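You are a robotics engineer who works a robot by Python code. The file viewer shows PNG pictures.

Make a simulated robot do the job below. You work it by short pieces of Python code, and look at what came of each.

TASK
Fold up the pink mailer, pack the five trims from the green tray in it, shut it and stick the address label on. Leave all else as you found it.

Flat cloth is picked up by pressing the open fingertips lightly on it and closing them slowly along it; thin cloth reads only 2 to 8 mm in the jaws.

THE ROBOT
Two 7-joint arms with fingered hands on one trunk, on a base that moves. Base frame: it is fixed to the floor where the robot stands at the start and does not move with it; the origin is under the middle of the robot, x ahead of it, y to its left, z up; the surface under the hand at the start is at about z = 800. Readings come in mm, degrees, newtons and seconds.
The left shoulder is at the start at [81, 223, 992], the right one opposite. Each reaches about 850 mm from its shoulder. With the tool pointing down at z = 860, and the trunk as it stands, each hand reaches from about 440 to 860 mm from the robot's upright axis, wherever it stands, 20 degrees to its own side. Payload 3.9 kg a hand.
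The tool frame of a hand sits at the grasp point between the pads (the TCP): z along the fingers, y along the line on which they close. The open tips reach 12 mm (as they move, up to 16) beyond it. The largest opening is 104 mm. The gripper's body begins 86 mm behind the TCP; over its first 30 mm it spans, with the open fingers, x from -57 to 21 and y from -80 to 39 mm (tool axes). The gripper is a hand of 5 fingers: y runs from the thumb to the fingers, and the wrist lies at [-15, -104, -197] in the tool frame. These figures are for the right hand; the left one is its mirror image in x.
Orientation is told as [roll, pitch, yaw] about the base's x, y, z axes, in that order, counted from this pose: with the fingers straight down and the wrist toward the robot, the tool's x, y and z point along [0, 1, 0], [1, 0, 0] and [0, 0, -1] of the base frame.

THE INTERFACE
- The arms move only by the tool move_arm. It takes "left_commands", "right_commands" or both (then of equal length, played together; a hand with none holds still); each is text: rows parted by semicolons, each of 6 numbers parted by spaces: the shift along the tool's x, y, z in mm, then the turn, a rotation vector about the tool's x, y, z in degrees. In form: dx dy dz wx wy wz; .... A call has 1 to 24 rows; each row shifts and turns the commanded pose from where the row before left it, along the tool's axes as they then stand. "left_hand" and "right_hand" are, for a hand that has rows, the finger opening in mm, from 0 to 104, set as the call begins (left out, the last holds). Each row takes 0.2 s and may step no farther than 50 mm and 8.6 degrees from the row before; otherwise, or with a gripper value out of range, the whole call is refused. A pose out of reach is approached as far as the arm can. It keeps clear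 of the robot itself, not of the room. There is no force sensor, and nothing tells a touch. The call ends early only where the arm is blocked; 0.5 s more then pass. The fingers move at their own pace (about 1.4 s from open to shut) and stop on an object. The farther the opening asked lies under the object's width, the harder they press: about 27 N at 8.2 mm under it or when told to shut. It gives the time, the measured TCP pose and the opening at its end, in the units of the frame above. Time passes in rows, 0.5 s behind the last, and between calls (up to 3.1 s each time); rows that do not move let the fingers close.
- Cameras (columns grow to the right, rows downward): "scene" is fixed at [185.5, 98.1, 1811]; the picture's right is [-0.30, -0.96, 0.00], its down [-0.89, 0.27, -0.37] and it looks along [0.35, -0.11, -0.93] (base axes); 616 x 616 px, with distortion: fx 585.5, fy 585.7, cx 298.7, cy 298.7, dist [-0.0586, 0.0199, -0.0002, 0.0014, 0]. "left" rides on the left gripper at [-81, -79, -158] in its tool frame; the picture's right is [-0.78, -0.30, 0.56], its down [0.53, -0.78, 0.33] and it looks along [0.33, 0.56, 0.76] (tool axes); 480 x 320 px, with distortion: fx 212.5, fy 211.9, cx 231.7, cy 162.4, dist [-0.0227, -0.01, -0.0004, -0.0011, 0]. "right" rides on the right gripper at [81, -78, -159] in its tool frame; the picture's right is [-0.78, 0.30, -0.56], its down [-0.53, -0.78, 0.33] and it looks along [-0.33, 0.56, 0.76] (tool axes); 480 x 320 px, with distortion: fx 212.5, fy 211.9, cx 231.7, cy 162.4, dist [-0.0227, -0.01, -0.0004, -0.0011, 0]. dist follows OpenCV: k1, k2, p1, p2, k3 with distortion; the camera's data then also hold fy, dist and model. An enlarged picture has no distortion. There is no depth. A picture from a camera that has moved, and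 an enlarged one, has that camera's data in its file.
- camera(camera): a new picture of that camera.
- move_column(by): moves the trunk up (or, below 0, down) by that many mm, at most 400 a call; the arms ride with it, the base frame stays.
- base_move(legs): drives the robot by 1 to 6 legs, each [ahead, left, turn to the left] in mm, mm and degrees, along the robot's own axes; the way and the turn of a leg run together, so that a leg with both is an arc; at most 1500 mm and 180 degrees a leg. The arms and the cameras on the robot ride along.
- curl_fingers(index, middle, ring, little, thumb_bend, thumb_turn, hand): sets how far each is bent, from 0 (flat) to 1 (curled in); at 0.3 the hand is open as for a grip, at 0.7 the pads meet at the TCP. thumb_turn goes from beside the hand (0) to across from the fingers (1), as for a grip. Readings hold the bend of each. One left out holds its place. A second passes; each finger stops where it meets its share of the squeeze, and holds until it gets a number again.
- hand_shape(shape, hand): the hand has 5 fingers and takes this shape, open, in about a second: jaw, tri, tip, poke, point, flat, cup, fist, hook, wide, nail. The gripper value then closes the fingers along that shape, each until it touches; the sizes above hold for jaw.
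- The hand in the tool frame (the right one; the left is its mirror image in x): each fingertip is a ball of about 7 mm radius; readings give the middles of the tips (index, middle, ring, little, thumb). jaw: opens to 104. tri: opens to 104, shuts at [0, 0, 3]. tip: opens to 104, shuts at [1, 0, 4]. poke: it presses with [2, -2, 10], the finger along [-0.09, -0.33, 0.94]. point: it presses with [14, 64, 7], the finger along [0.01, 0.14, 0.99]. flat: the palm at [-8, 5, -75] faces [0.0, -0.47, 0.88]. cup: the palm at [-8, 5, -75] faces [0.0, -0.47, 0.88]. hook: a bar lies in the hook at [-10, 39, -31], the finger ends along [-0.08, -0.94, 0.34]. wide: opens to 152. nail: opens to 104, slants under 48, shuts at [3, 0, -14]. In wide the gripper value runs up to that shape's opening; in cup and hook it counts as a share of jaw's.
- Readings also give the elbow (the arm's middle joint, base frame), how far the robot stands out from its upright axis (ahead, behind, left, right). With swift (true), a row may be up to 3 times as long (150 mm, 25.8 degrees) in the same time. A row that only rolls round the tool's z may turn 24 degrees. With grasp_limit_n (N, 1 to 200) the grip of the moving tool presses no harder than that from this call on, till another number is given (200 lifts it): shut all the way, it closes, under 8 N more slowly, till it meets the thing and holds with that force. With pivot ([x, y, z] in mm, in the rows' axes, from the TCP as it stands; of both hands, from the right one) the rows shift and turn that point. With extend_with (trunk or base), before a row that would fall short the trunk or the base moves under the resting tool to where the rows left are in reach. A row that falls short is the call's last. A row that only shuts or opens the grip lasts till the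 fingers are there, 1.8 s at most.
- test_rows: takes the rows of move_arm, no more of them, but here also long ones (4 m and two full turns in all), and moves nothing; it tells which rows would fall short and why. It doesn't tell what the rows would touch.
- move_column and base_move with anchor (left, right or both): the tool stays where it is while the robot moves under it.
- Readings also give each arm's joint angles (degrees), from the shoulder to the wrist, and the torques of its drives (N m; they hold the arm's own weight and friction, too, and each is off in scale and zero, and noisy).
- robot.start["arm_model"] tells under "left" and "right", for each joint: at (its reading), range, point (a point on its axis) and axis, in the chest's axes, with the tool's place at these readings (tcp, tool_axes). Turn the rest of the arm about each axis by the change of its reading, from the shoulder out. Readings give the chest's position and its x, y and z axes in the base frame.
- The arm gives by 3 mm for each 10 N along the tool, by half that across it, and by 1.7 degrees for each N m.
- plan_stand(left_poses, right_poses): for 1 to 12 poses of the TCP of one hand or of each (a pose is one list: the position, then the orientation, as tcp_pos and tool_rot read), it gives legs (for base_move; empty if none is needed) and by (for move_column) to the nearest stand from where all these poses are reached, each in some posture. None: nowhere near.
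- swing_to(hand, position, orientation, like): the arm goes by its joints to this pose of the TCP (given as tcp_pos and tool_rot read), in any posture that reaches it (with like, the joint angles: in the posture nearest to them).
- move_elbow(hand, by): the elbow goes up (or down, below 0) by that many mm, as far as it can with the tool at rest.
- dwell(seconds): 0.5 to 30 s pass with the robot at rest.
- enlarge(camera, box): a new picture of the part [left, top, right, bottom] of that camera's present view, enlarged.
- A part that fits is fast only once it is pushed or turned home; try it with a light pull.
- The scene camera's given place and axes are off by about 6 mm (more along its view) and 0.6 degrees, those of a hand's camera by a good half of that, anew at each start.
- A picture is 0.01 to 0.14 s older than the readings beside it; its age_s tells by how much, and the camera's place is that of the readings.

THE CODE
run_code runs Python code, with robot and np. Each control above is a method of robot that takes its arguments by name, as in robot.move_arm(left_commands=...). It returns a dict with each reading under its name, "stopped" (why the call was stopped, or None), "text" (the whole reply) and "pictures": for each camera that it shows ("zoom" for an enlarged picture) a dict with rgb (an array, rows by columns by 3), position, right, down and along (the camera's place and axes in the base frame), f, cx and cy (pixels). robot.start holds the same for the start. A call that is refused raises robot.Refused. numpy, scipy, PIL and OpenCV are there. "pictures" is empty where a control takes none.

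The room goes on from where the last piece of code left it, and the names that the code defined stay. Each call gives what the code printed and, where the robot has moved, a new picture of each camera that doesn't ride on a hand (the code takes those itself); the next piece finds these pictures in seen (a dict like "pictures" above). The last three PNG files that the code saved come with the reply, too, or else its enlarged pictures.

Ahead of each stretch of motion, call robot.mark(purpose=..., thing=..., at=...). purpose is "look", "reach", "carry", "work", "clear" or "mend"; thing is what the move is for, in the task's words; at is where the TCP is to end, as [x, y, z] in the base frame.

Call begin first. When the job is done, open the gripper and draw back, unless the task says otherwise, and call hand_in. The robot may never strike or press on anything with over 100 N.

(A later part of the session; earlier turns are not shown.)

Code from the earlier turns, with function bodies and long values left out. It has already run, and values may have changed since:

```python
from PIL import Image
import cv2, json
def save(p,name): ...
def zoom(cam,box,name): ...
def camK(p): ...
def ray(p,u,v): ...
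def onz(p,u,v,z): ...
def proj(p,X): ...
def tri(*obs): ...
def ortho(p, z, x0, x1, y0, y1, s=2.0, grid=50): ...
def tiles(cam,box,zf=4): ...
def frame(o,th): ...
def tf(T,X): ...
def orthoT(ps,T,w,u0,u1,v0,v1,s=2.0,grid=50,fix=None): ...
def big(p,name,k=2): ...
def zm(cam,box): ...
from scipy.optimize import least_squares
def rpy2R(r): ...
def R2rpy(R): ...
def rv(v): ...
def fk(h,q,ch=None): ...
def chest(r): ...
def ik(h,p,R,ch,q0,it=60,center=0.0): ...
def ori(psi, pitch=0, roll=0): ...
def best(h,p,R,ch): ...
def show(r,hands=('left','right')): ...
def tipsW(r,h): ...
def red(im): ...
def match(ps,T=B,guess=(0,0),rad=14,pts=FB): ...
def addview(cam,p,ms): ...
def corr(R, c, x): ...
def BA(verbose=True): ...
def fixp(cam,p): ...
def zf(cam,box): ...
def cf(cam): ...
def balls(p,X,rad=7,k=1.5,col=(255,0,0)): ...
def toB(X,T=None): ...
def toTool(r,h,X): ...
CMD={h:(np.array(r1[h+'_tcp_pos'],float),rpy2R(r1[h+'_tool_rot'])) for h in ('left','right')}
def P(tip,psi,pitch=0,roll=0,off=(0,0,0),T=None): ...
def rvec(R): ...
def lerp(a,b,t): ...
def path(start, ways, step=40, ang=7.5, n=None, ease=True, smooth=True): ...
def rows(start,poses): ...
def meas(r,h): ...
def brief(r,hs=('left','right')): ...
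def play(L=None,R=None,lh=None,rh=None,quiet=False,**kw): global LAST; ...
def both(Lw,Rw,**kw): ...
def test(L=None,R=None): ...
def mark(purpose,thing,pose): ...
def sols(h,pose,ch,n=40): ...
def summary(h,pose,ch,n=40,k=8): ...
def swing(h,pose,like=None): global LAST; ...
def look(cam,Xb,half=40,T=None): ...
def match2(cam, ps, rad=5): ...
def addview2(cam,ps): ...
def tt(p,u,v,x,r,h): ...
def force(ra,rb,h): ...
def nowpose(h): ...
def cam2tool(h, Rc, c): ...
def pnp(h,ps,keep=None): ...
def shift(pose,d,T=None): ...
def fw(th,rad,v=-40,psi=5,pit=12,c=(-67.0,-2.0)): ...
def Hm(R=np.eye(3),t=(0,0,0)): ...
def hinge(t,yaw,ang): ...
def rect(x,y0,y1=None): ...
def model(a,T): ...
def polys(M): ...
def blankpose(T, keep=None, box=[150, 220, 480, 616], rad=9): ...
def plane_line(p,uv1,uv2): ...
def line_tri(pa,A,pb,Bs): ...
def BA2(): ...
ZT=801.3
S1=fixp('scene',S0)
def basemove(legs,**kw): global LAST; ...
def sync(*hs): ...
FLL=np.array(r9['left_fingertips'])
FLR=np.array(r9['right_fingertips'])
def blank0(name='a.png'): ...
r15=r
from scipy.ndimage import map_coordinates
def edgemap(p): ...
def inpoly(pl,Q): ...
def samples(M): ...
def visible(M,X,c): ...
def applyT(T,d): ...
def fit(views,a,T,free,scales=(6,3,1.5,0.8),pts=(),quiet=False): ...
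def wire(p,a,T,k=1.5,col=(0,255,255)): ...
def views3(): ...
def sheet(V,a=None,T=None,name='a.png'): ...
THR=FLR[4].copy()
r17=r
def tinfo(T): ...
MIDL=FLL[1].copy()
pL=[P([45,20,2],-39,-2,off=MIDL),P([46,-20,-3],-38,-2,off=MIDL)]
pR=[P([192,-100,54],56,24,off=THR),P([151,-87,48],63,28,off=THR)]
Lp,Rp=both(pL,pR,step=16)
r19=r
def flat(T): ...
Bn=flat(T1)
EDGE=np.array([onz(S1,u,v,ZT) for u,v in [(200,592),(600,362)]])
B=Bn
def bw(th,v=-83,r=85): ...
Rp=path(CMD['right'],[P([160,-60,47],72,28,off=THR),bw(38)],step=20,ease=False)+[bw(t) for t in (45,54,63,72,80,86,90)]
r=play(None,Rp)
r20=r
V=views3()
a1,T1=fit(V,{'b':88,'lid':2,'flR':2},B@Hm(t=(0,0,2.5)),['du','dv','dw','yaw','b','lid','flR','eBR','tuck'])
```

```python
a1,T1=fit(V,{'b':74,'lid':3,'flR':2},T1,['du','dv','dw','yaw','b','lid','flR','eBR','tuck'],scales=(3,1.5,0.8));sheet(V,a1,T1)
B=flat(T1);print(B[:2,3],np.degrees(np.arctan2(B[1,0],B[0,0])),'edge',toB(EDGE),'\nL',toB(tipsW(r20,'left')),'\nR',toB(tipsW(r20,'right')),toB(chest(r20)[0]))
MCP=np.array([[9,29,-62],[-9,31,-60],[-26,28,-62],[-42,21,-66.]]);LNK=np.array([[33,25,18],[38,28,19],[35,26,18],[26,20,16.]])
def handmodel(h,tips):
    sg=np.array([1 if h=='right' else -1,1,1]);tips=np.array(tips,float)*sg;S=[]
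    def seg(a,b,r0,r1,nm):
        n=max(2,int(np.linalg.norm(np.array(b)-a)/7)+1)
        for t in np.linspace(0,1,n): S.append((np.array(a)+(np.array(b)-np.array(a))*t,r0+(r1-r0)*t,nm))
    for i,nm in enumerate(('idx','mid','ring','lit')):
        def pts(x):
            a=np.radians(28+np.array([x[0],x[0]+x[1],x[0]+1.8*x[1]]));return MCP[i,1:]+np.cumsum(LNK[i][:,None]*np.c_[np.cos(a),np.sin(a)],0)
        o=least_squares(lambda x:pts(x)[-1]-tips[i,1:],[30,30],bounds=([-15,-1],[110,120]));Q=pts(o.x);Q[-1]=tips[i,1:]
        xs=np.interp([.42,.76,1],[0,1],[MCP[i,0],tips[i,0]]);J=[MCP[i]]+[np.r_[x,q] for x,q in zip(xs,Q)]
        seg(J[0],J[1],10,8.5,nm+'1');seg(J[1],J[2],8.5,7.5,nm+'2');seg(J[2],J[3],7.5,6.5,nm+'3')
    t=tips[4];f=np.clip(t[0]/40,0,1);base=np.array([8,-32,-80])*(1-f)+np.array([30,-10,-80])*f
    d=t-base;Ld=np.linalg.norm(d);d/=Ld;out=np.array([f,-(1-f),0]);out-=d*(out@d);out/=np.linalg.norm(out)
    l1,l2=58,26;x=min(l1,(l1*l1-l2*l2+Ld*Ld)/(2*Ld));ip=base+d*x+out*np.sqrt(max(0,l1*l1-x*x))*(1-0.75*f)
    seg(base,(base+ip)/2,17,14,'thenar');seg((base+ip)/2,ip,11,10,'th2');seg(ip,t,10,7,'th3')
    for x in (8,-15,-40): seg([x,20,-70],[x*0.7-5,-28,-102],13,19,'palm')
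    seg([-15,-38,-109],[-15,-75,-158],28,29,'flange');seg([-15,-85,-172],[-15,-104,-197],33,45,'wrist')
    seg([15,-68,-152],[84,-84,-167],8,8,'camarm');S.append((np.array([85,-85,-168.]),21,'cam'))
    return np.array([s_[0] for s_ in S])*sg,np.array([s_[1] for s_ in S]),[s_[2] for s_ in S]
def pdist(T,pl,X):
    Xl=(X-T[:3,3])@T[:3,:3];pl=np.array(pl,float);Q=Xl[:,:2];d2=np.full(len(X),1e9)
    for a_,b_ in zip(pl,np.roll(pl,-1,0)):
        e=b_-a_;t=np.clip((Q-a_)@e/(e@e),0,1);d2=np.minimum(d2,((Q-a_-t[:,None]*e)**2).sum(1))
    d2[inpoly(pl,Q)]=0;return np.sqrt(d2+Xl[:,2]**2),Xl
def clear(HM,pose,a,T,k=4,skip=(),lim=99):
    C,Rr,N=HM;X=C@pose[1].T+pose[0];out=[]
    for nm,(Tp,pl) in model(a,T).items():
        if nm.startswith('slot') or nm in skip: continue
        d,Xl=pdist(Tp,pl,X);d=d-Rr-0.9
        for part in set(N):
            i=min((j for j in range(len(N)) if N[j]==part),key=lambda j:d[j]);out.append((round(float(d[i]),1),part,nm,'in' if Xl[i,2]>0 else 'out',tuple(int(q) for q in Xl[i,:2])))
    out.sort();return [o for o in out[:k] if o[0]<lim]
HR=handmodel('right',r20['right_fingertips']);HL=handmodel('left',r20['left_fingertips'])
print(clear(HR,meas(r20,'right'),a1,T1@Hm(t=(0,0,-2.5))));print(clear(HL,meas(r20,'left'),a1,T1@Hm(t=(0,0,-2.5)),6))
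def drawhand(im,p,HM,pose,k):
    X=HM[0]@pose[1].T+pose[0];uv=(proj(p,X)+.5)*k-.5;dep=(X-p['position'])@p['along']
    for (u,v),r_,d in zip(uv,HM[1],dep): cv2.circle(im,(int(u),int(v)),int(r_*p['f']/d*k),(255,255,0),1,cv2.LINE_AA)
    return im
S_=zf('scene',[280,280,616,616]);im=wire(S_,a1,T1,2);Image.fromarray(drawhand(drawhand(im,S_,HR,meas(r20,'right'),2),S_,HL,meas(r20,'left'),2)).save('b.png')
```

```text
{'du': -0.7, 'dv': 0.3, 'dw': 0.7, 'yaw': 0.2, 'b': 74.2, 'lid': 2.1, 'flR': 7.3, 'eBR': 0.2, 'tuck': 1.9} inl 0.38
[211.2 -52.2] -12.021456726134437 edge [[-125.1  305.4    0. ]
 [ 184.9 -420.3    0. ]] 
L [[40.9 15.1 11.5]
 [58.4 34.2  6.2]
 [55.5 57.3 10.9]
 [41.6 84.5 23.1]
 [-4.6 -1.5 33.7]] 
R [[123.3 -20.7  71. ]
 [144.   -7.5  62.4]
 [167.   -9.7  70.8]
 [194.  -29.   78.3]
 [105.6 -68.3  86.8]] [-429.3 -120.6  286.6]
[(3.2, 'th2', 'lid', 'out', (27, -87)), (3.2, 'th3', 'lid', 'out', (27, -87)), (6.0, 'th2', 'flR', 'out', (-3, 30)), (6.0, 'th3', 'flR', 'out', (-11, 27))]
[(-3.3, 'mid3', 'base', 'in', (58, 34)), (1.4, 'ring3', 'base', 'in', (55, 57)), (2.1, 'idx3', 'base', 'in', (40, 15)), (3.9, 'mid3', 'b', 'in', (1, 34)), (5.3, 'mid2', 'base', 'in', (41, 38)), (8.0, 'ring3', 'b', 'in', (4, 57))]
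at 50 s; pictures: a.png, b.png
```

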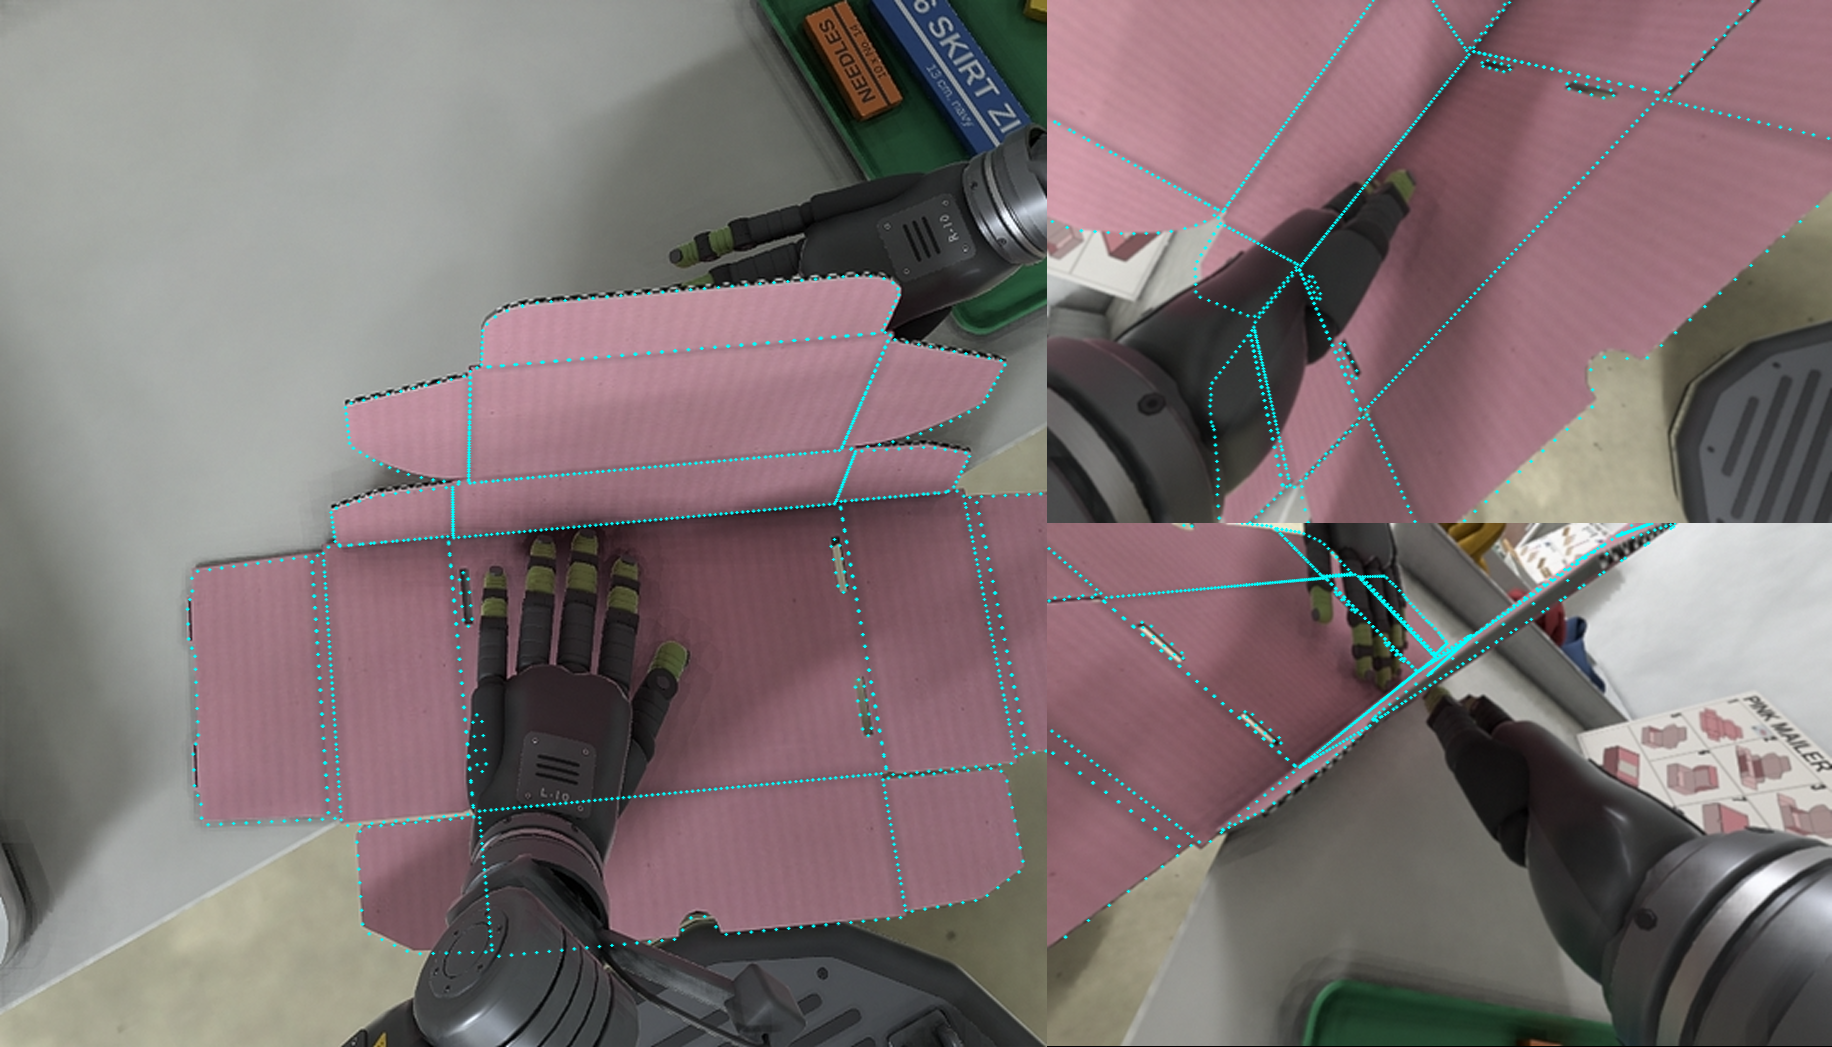

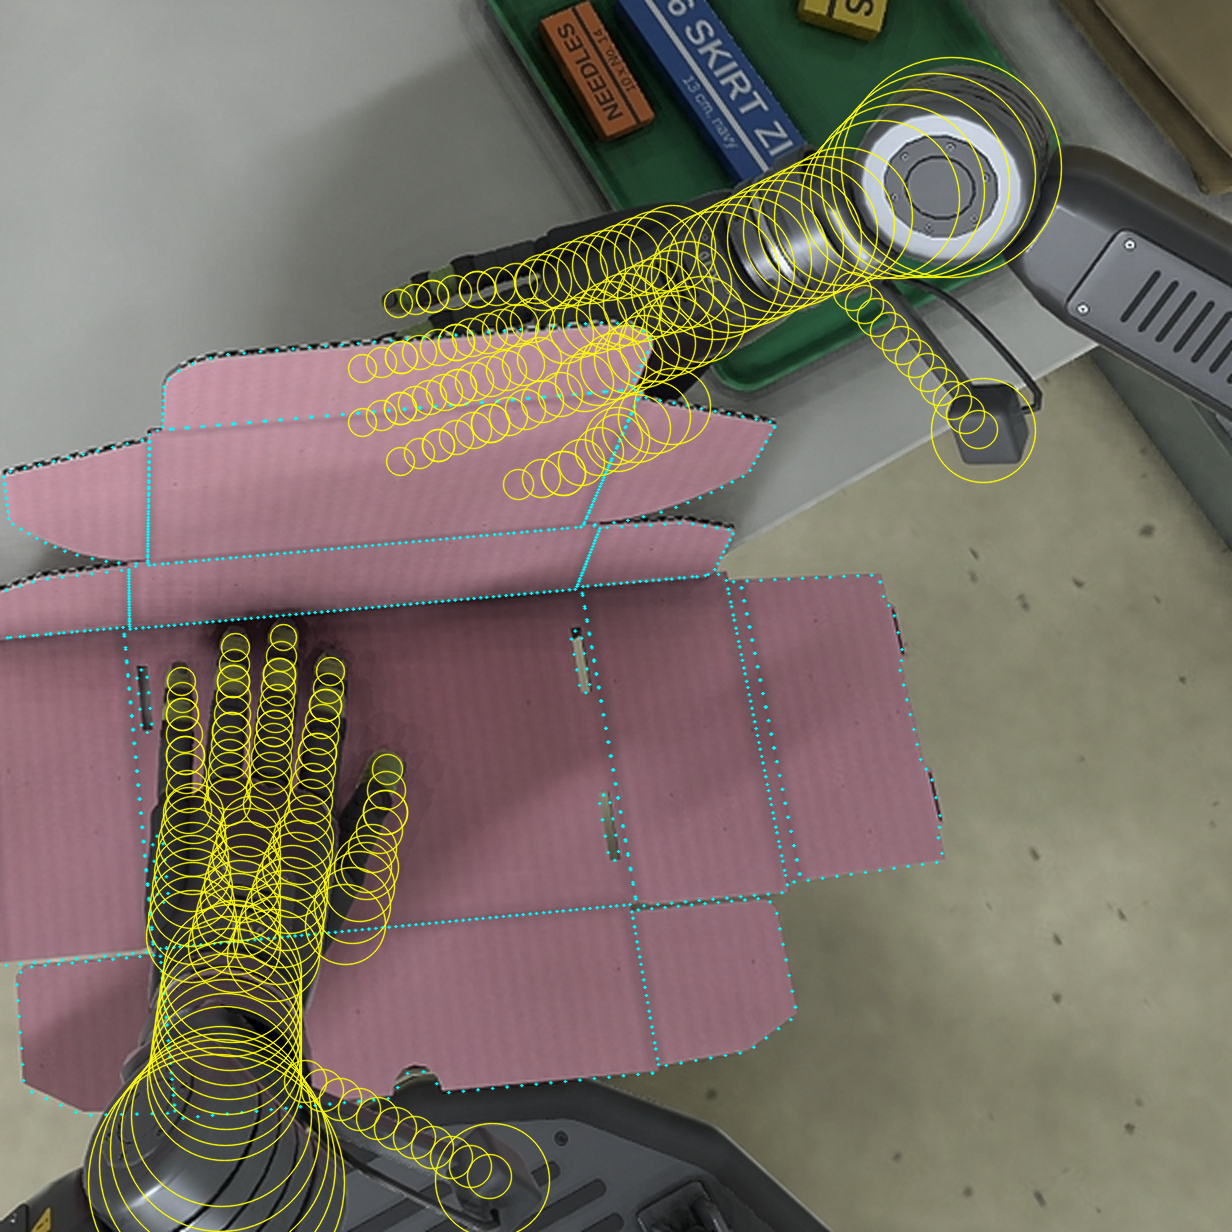

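```python
def handmodel(h,tips):
    sg=np.array([1 if h=='right' else -1,1,1]);tips=np.array(tips,float)*sg;S=[]
    def seg(a,b,r0,r1,nm):
        n=max(2,int(np.linalg.norm(np.array(b)-a)/6)+1)
        for t in np.linspace(0,1,n): S.append((np.array(a)+(np.array(b)-np.array(a))*t,r0+(r1-r0)*t,nm))
    for i,nm in enumerate(('idx','mid','ring','lit')):
        def pts(x):
            a=np.radians(28+np.array([x[0],x[0]+x[1],x[0]+1.8*x[1]]));return MCP[i,1:]+np.cumsum(LNK[i][:,None]*np.c_[np.cos(a),np.sin(a)],0)
        o=least_squares(lambda x:pts(x)[-1]-tips[i,1:],[30,30],bounds=([-15,-1],[110,120]));Q=pts(o.x);Q[-1]=tips[i,1:]
        xs=np.interp([.42,.76,1],[0,1],[MCP[i,0],tips[i,0]]);J=[MCP[i]]+[np.r_[x,q] for x,q in zip(xs,Q)]
        seg(J[0],J[1],10,8.5,nm+'1');seg(J[1],J[2],8.5,7.5,nm+'2');seg(J[2],J[3],7.5,6.5,nm+'3')
    t=tips[4];f=np.clip(t[0]/40,0,1);base=np.array([5,-30,-80])*(1-f)+np.array([19,-14,-84])*f
    d=t-base;Ld=np.linalg.norm(d);d/=Ld;out=np.array([f,-(1-f),0]);out-=d*(out@d);out/=np.linalg.norm(out)
    l1,l2=60,27;x=min(l1,(l1*l1-l2*l2+Ld*Ld)/(2*Ld));ip=base+d*x+out*np.sqrt(max(0,l1*l1-x*x))*(1-0.75*f)
    seg(base,(base+ip)/2,16,14,'thenar');seg((base+ip)/2,ip,11,10,'th2');seg(ip,t,10,7,'th3')
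    for x in (8,-15,-43): seg([x,20,-70],[x*0.7-5,-28,-102],13,19,'palm')
    seg([-15,-38,-109],[-15,-75,-158],28,29,'flange');seg([-15,-85,-172],[-15,-104,-197],33,42,'wrist')
    seg([15,-68,-152],[84,-84,-167],8,8,'camarm');S.append((np.array([85,-85,-168.]),21,'cam'))
    return np.array([s_[0] for s_ in S])*sg,np.array([s_[1] for s_ in S]),[s_[2] for s_ in S]
HR=handmodel('right',FLR);HL=handmodel('left',FLL)
def low(HM,pose): 
    z=(HM[0]@pose[1].T+pose[0])[:,2]-HM[1]-ZT;i=z.argmin();return round(float(z[i]),1),HM[2][i]
def bw2(th,v=38,r=60,psi=103,pit=10,roll=45):
    t=np.radians(th);return P([69+r*np.cos(t)+8*np.sin(t),v,1+r*np.sin(t)-8*np.cos(t)],psi,pit,roll,off=FLR[1])
ch=chest(r20)
for th,kw in [(74,dict(roll=55,psi=108)),(90,dict(roll=50,psi=105)),(105,dict(roll=50,psi=105))]:
    ps=bw2(th,**kw);print(th,clear(HR,ps,{'b':th,'lid':2,'flR':6},B,5),low(HR,ps))
    q,e,m,pts=ik('right',ps[0],ps[1],ch,r20['right_joint angles']);print(q,e,toB(pts[5]))
```

```text
74 [(-7.1, 'idx3', 'lid', 'in', (12, 19)), (-6.6, 'th3', 'lid', 'out', (44, -23)), (-2.7, 'idx2', 'lid', 'out', (15, 9)), (0.4, 'th2', 'lid', 'out', (48, -36)), (0.6, 'mid3', 'b', 'out', (59, 38))] (20.6, 'lit3')
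[  83.5    8.8  -91.7    7.7  147.6 -115.   -56.5] 2.226696877247668 [ 276.2 -153.2  132.9]
90 [(-6.7, 'idx3', 'lid', 'in', (11, 24)), (-2.8, 'th3', 'lid', 'out', (42, -18)), (0.6, 'idx2', 'lid', 'out', (14, 8)), (0.6, 'mid3', 'b', 'out', (60, 37)), (4.1, 'mid3', 'lid', 'out', (-8, 37))] (28.2, 'lit3')
[ 83.9  27.8 -89.9  46.7 147.9 -93.7 -47.3] 0.11023765600173706 [ 243.3 -164.1  146.9]
105 [(-2.5, 'idx3', 'lid', 'out', (13, 24)), (0.6, 'mid3', 'b', 'out', (60, 37)), (4.1, 'mid3', 'lid', 'out', (-8, 37)), (6.6, 'idx2', 'lid', 'out', (13, 8)), (6.9, 'idx3', 'b', 'out', (81, 24))] (28.3, 'lit3')
[ 83.6  30.8 -90.   54.1 147.9 -89.9 -45.3] 0.08334305922501986 [ 227.6 -164.1  146.9]
at 50 s; pictures: none, as the robot has not moved
```

```python
def bw3(th,v,r,psi,pit,roll,gap=0):
    t=np.radians(th);o=8
    for i in range(3):
        ps=P([69+r*np.cos(t)+o*np.sin(t),v,1+r*np.sin(t)-o*np.cos(t)],psi,pit,roll,off=FLR[0])
        if i==0: o=40;continue
        c=clear(HR,ps,{'b':th,'lid':2,'flR':5},B,3);o-=c[0][0]-gap
    ps=P([69+r*np.cos(t)+o*np.sin(t),v,1+r*np.sin(t)-o*np.cos(t)],psi,pit,roll,off=FLR[0])
    return ps,clear(HR,ps,{'b':th,'lid':2,'flR':5},B,3)
seq=[];q=r20['right_joint angles']
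for args in [(74,-10,80,100,10,8,3),(74,8,78,98,8,18,3),(75,22,76,97,7,28,2),(80,28,76,99,7,35,1),(87,30,76,102,8,41,0),(94,30,76,104,9,46,0),(100,30,76,105,10,48,0),(104,30,76,105,10,48,0),(106,30,76,105,10,48,0)]:
    ps,c=bw3(*args);q,e,m,pts=ik('right',ps[0],ps[1],ch,q);seq.append(ps);print(args[0],c,q.round(),round(e,1))
def dens(start,seq,step=45,ang=8.3):
    out=[];a=start
    for b in seq:
        n=max(1,int(np.ceil(max(np.linalg.norm(b[0]-a[0])/step,np.linalg.norm(rvec(a[1].T@b[1]))/ang))));out+=[lerp(a,b,(i+1)/n) for i in range(n)];a=b
    return out
Rp=path(CMD['right'],seq[:3],step=18,ease=False)+dens(seq[2],seq[3:]);test(R=Rp);print(len(Rp),clear(HL,meas(r20,'left'),{'b':108,'lid':3},B,3,skip=('base',)))
```

```text
74 [(3.0, 'th3', 'lid', 'out', (24, -56)), (6.1, 'th2', 'lid', 'out', (32, -78)), (12.5, 'th2', 'flR', 'out', (-14, 35))] [ 86.  45. -87.  71. 130. -64. -63.] 0.0
74 [(3.0, 'th3', 'lid', 'out', (28, -37)), (6.6, 'th2', 'lid', 'out', (36, -58)), (15.8, 'thenar', 'lid', 'out', (46, -82))] [ 87.  39. -88.  64. 133. -70. -57.] 0.0
75 [(2.0, 'th3', 'lid', 'out', (31, -21)), (6.7, 'th2', 'lid', 'out', (39, -43)), (17.1, 'thenar', 'lid', 'out', (47, -67))] [ 87.  35. -89.  57. 137. -76. -53.] 0.0
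80 [(1.0, 'th3', 'lid', 'out', (35, -15)), (7.8, 'th2', 'lid', 'out', (42, -36)), (12.0, 'idx3', 'lid', 'out', (7, 28))] [ 86.  31. -89.  52. 140. -83. -51.] 0.0
87 [(-0.0, 'th3', 'lid', 'out', (38, -13)), (2.4, 'idx3', 'lid', 'out', (7, 30)), (4.8, 'idx3', 'b', 'out', (75, 30))] [ 85.  29. -89.  50. 143. -87. -50.] 0.0
94 [(-0.0, 'idx3', 'lid', 'out', (7, 29)), (3.1, 'idx3', 'b', 'out', (75, 30)), (5.1, 'th3', 'lid', 'out', (38, -13))] [ 84.  28. -89.  48. 145. -91. -48.] 0.0
100 [(-0.0, 'idx3', 'lid', 'out', (7, 29)), (3.1, 'idx3', 'b', 'out', (76, 29)), (5.9, 'mid3', 'b', 'out', (54, 43))] [ 83.  28. -89.  50. 146. -91. -47.] 0.2
104 [(-0.0, 'idx3', 'lid', 'out', (7, 29)), (3.1, 'idx3', 'b', 'out', (75, 29)), (4.4, 'mid3', 'b', 'out', (54, 43))] [ 83.  29. -89.  52. 146. -90. -47.] 0.1
106 [(-0.0, 'idx3', 'lid', 'out', (7, 29)), (3.1, 'idx3', 'b', 'out', (75, 30)), (3.6, 'mid3', 'b', 'out', (54, 43))] [ 83.  30. -89.  53. 146. -89. -46.] 0.0
every row is in reach
right fingertips at the last pose, as now bent (base frame): [[271.0, -34.0, 876.0], [280.0, -25.0, 853.0], [301.0, -31.0, 842.0], [324.0, -53.0, 832.0], [266.0, -77.0, 908.0]]
10 [(1.8, 'mid3', 'b', 'in', (9, 33)), (2.4, 'ring3', 'b', 'in', (13, 57)), (13.5, 'mid2', 'b', 'in', (22, 38))]
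at 50 s; pictures: scene
```

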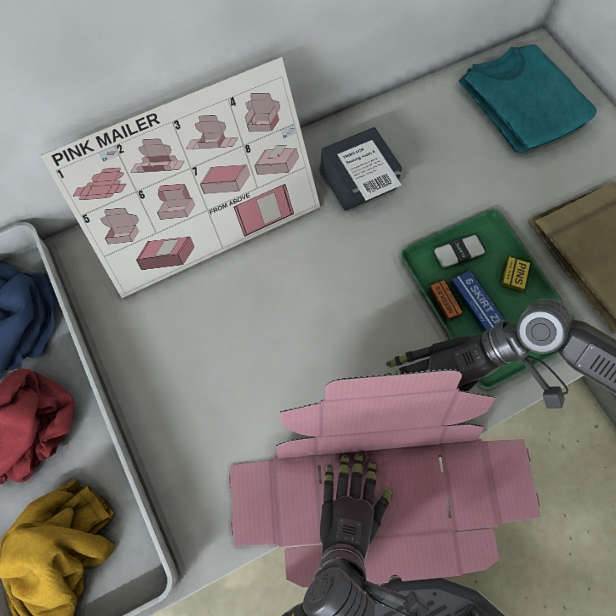

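```python
mark('work','back wall of the pink mailer',Rp[-1])
r=play(None,Rp);r21=r;print(force(r15,r,'left'),force(r20,r,'right'))
SBOX=[200,280,536,616]
V=views3();a1,T1=fit(V,{'b':106,'lid':2,'flR':6},T1,['du','dv','dw','yaw','b','lid','flR'],scales=(4,2,1));sheet(V,a1,T1)
```

```text
t 53.0 stopped None
  right tcpB [ 56.6 -63.3  38.9] err [ 0.  -0.  -0.2] [ 0.1  0.3 -0.7] gap 0.2 idx [57.7 31.4 75.9] mid [65.1 43.  54.9] thb [ 58.8 -14.4 106.6] 
    q [81.2, 30.6, -84.8, 54.4, 143.2, -89.3, -44.5] tq [19.3, -0.56, 5.87, 2.87, 1.42, -0.72, -0.22]
[ 4.5 -0.8  3.3] [ 2.3 -0.3 -2.3]
{'du': 1.1, 'dv': 6.0, 'dw': -0.7, 'yaw': -2.0, 'b': 104.5, 'lid': 1.8, 'flR': 4.5} inl 0.4
at 53 s; pictures: scene, a.png
```

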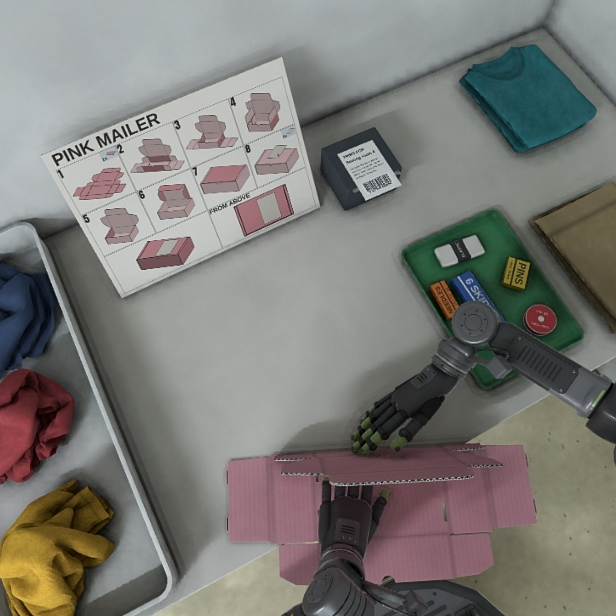

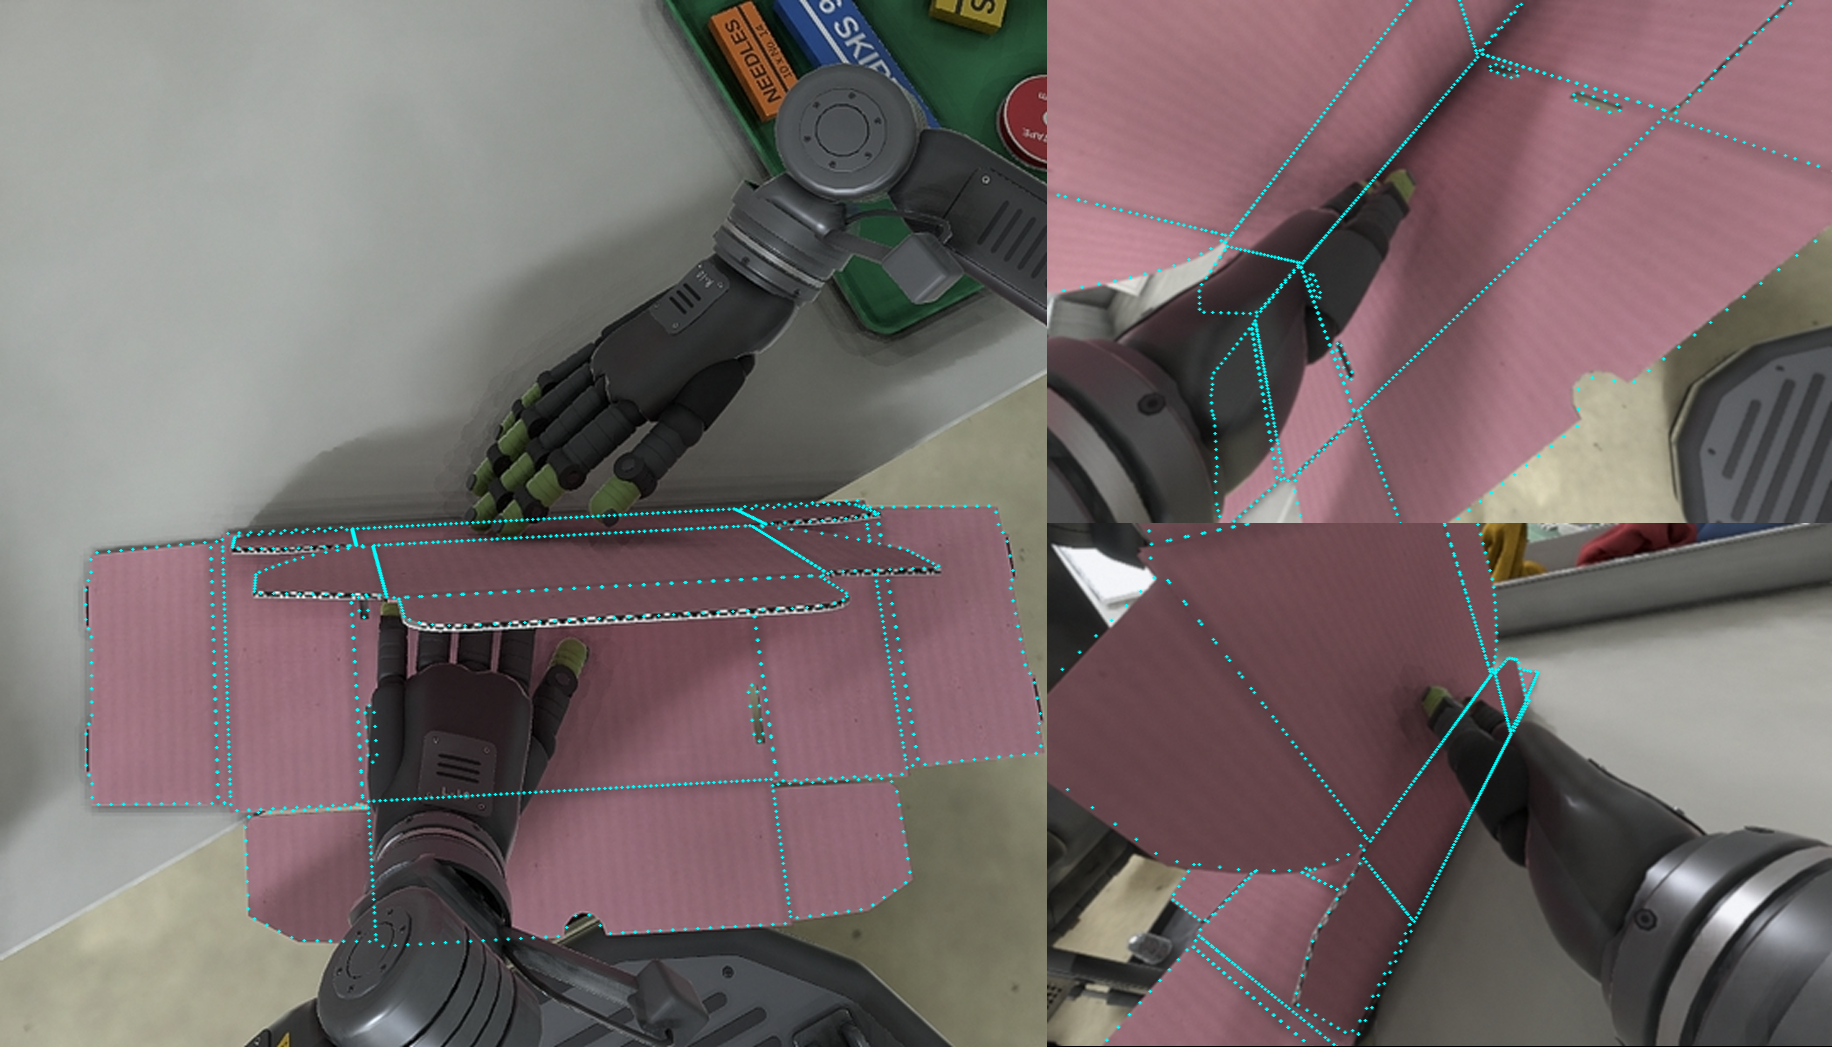

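```python
B=flat(T1)
st=CMD['right'];tg=shift(st,[40,-10,0]);mark('clear','back wall of the pink mailer',tg)
r=play(None,path(st,[tg],step=16));r22=r
V=views3()
best_=None
for b0 in (75,85,95):
    aa,TT=fit(V,{'b':b0,'lid':2,'flR':4},T1,['du','dv','dw','yaw','b','lid','flR'],scales=(4,2,1))
    if b0==85: a1,T2=aa,TT
sheet(V,a1,T2);print(clear(HR,meas(r,'right'),a1,B,2))
```

```text
t 54.4 stopped None
  right tcpB [ 98.  -76.5  38.7] err [ 0.1  0.7 -0.4] [-0.1  0.2 -0.1] gap 0.2 idx [92.5 16.8 73.9] mid [103.1  31.8  56.1] thb [ 98.1 -25.6 105.4] 
    q [82.5, 23.2, -84.1, 34.8, 141.9, -100.0, -51.3] tq [21.57, -0.11, 4.56, 1.73, 1.18, -0.48, -0.11]
{'du': -1.2, 'dv': -0.6, 'dw': -0.0, 'yaw': 0.1, 'b': 79.1, 'lid': -8.3, 'flR': 19.5} inl 0.36
{'du': -1.2, 'dv': 0.3, 'dw': -2.4, 'yaw': 0.0, 'b': 78.8, 'lid': 2.4, 'flR': 7.9} inl 0.39
{'du': -1.2, 'dv': -0.6, 'dw': 0.7, 'yaw': 0.1, 'b': 99.8, 'lid': -2.8, 'flR': -0.0} inl 0.42
[(2.3, 'idx3', 'lid', 'out', (9, 16)), (2.3, 'th3', 'lid', 'out', (40, -26))]
at 54 s; pictures: scene, a.png
```

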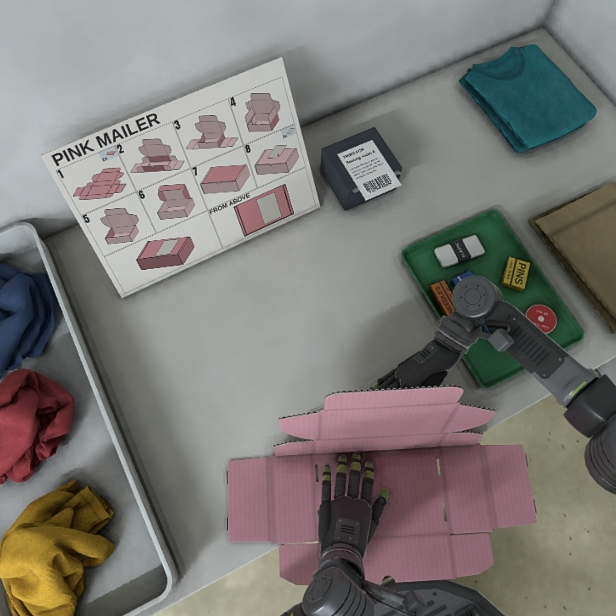

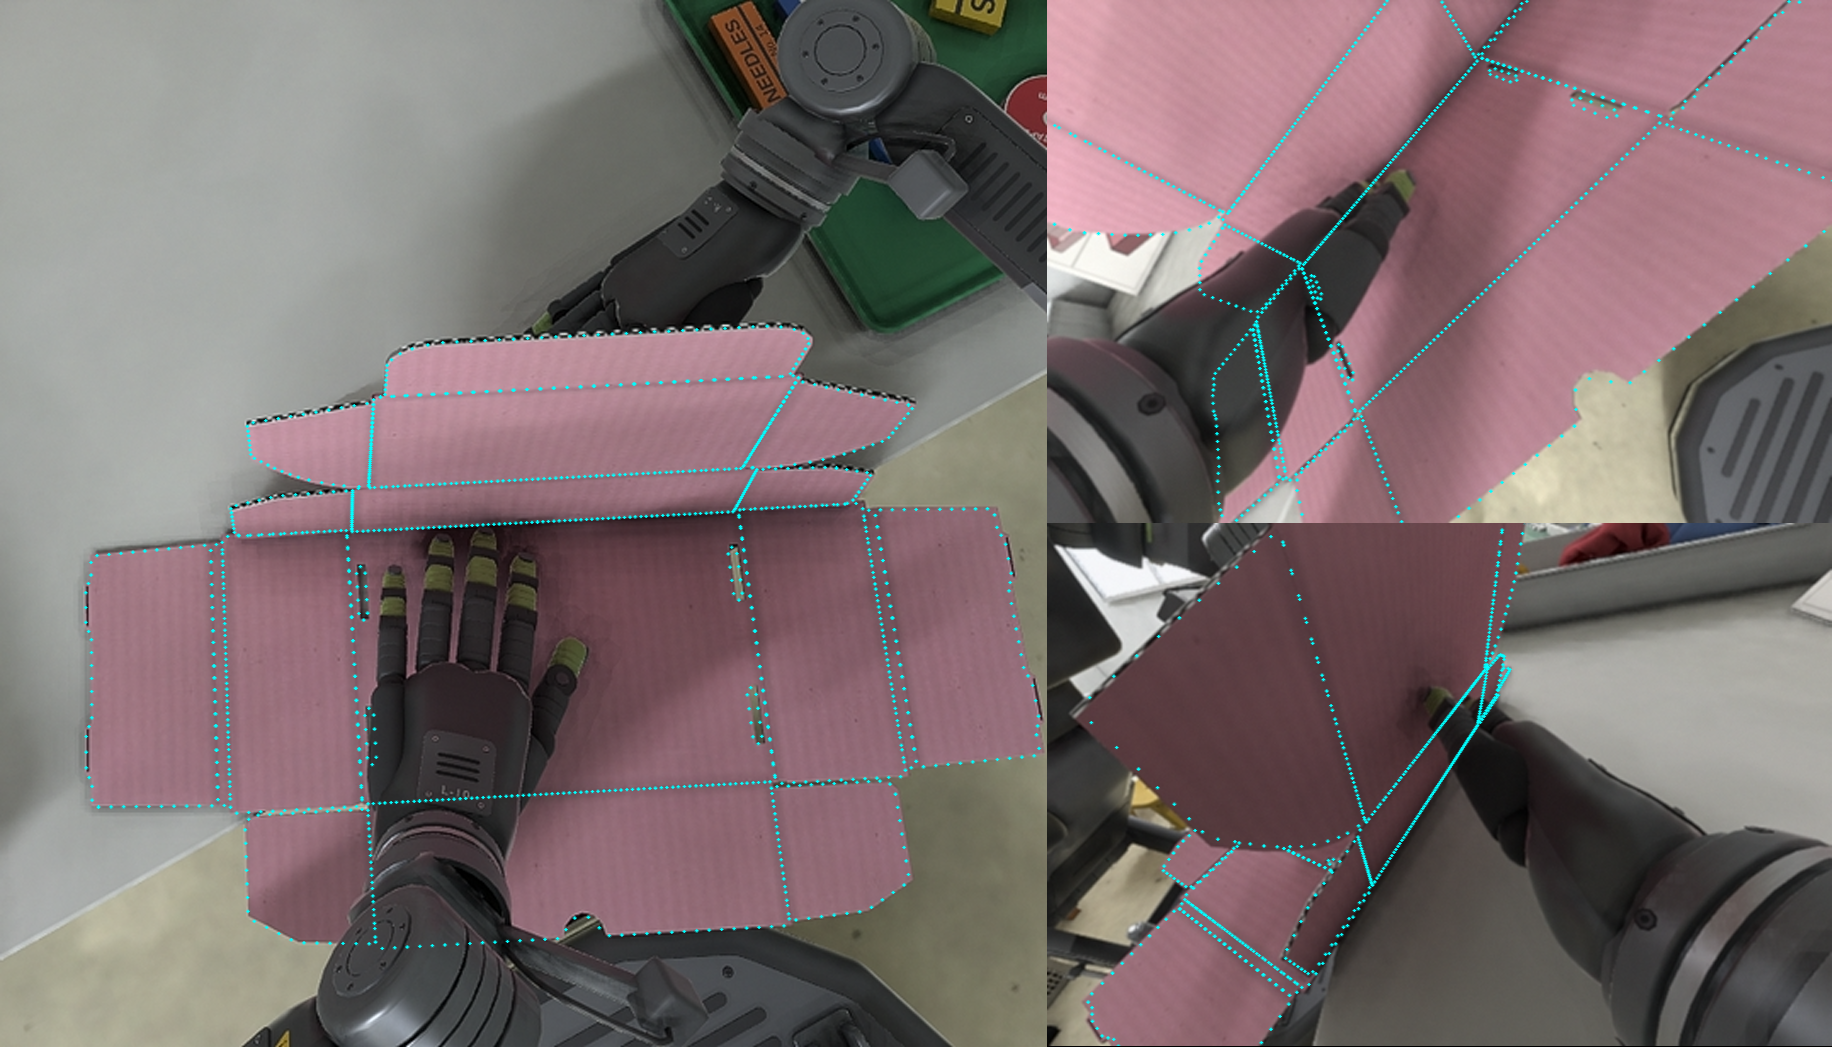

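```python
ps,c=bw3(58,5,70,90,6,38,0);q,e,m,pts=ik('right',ps[0],ps[1],chest(r22),r22['right_joint angles']);print(c,q,e,low(HR,ps))
Rp=path(CMD['right'],[ps],step=18);mark('clear','back wall of the pink mailer',ps)
if e<1:
    r=play(None,Rp);r23=r
    V=views3();Tf=B@Hm(t=(-1,0,1.5))
    def scan(V,a,T,key,rng,k=3):
        E=[edgemap(p)[0] for p in V];out=[]
        for val in rng:
            aa={**a,**{kk:val for kk in key.split(',')}};M=model(aa,T);X=samples(M);sc=0
            for p,e in zip(V,E):
                uv=proj(p,X);h,w=e.shape;Y=X-p['position'];dep=Y@p['along']
                kk=visible(M,X,p['position'])&(uv[:,0]>3)&(uv[:,1]>3)&(uv[:,0]<w-4)&(uv[:,1]<h-4)&(dep>0.45*np.linalg.norm(Y,axis=1))
                d=map_coordinates(e,[uv[kk,1],uv[kk,0]],order=1)*dep[kk]/p['f'];sc+=(np.exp(-(d/1.5)**2)-0.25).sum()
            out.append((round(sc),val))
        out.sort(reverse=True);return out[:k]
    sc=scan(V,{'lid':2,'flR':5},Tf,'b',range(50,95,2));print(sc)
    a1,T2=fit(V,{'b':sc[0][1],'lid':2,'flR':5},Tf,['du','dv','dw','yaw','b','lid','flR'],scales=(2,1))
    sheet(V,a1,T2);print(clear(HR,meas(r,'right'),a1,B,2))
```

```text
[(-0.0, 'th3', 'lid', 'out', (22, -36)), (1.2, 'th2', 'lid', 'out', (30, -58)), (7.7, 'thenar', 'lid', 'out', (39, -84))] [ 80.8  35.6 -84.6  52.9 137.9 -78.  -46.6] 0.0004526640816642211 (2.3, 'lit3')
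t 55.7 stopped None
  right tcpB [123.1 -88.3   5.3] err [ 0.7 -0.2 -2.3] [ 0.2  0.1 -0. ] gap 0.2 idx [134.6   4.9  39.1] mid [151.6  16.1  23.5] thb [124.2 -36.5  70. ] 
    q [81.2, 35.9, -85.8, 53.4, 138.9, -77.5, -46.9] tq [19.07, 1.22, 6.44, 1.66, 1.12, -0.02, -0.14]
[(299, 56), (288, 58), (253, 64)]
{'du': 0.0, 'dv': -0.6, 'dw': 2.5, 'yaw': 0.0, 'b': 63.0, 'lid': -7.4, 'flR': 1.8} inl 0.4
[(6.1, 'th3', 'lid', 'out', (21, -37)), (6.8, 'th2', 'lid', 'out', (30, -59))]
at 56 s; pictures: scene, a.png
```

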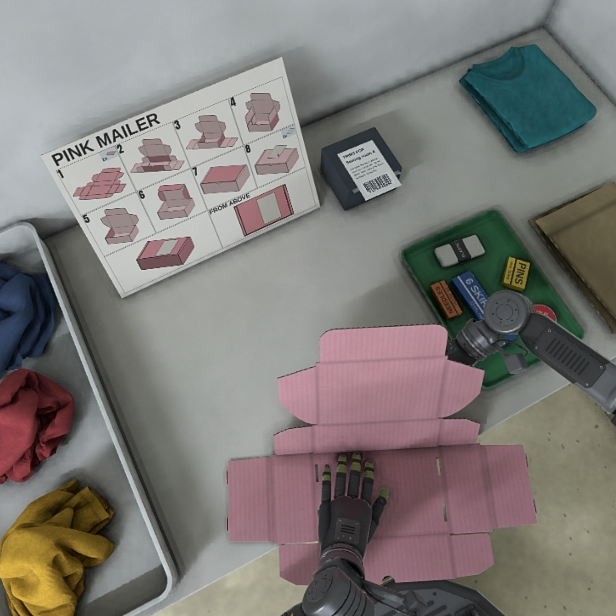

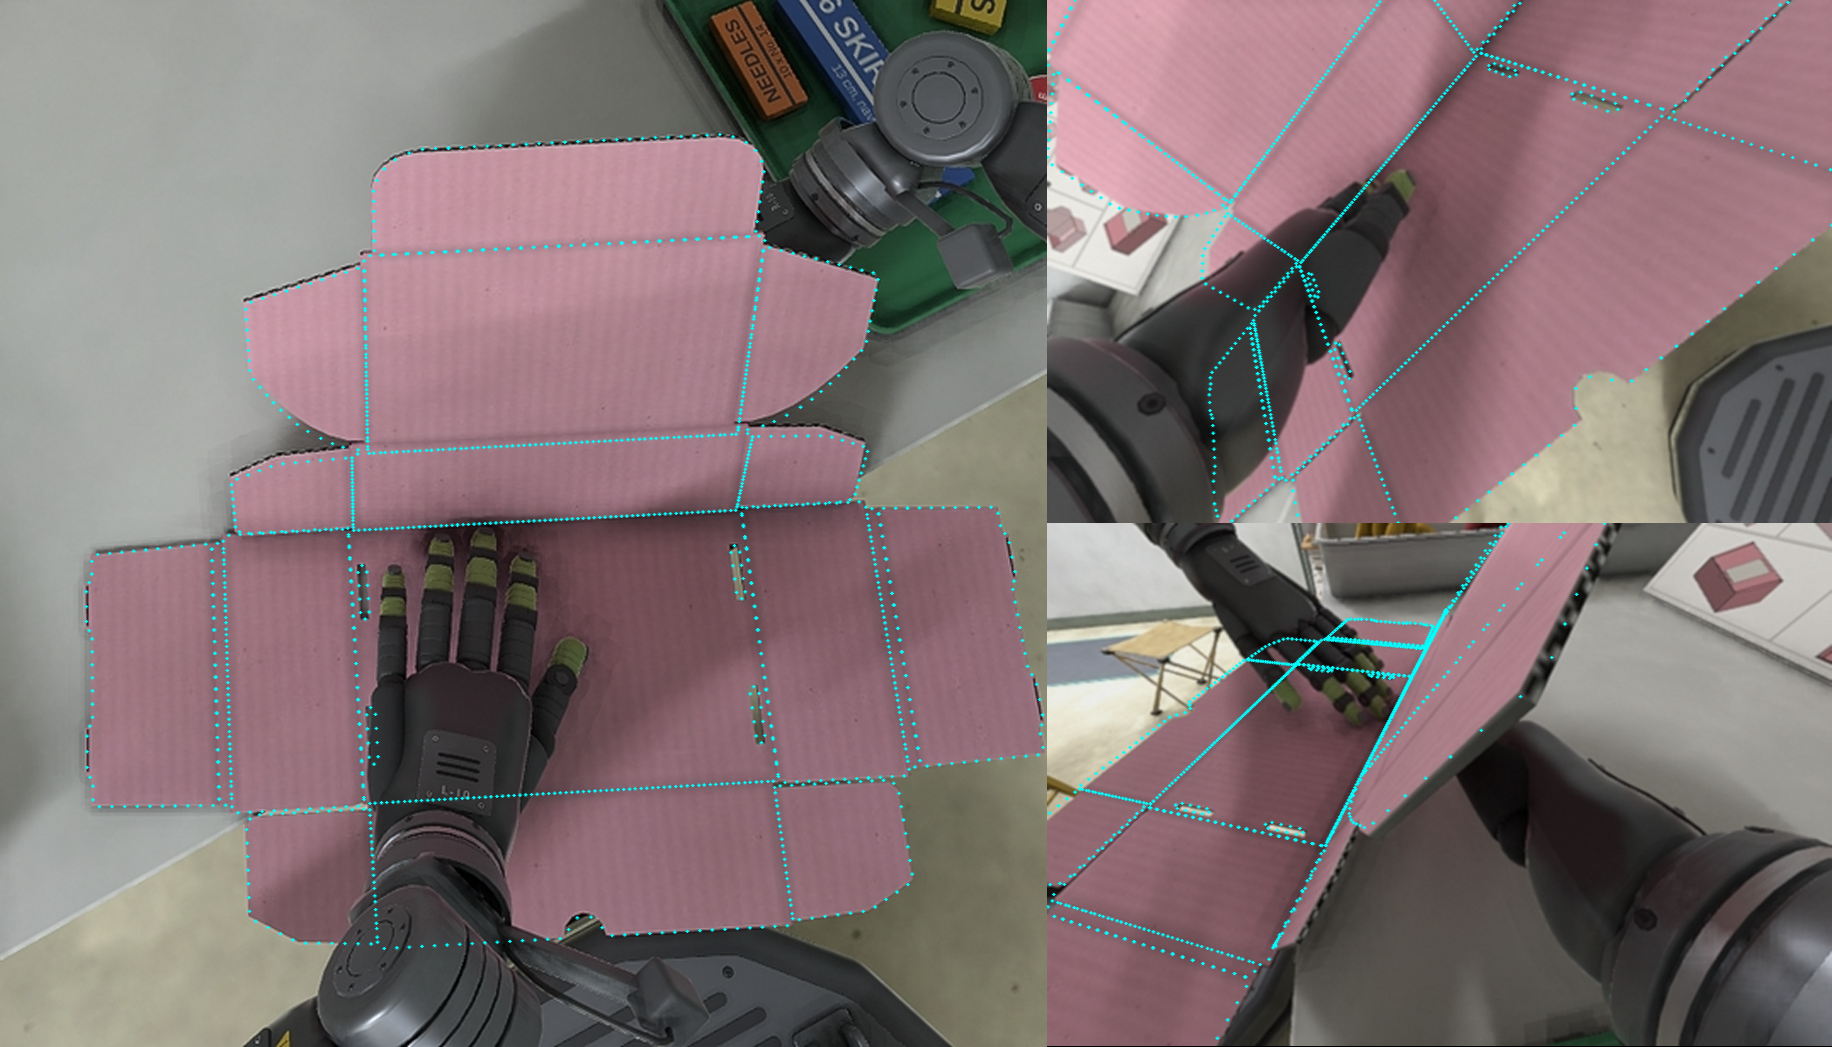

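```python
a1,T2=fit(V,{'b':55.5,'lid':1,'flR':4},Tf,['du','dv','dw','yaw','b','lid','flR','tuck'],scales=(1.5,0.8))
sheet(V,a1,T2);print(clear(HR,meas(r23,'right'),a1,T2@Hm(t=(0,0,-2)),3),toB(T2[:3,3]))
big(zf('right',[190,80,340,220]),'b.png',2)
print(force(r23,r21,'right'),force(r23,r22,'right'),force(r23,r21,'left'),force(r23,r22,'left'),force(r23,r20,'left'))
```

```text
{'du': -0.0, 'dv': -0.3, 'dw': 2.6, 'yaw': 0.1, 'b': 59.1, 'lid': -3.4, 'flR': 8.2, 'tuck': 4.7} inl 0.4
[(3.6, 'th3', 'lid', 'out', (20, -37)), (4.3, 'th2', 'lid', 'out', (28, -59)), (10.1, 'thenar', 'lid', 'out', (38, -85))] [-1.  -0.3  4.1]
[ 4.3  0.3 -0.8] [ 1.   0.9 -1.7] [-0.9  0.1  1.2] [-0.2 -0.   0. ] [-2.9 -3.8  1.3]
at 56 s; pictures: a.png, b.png
```

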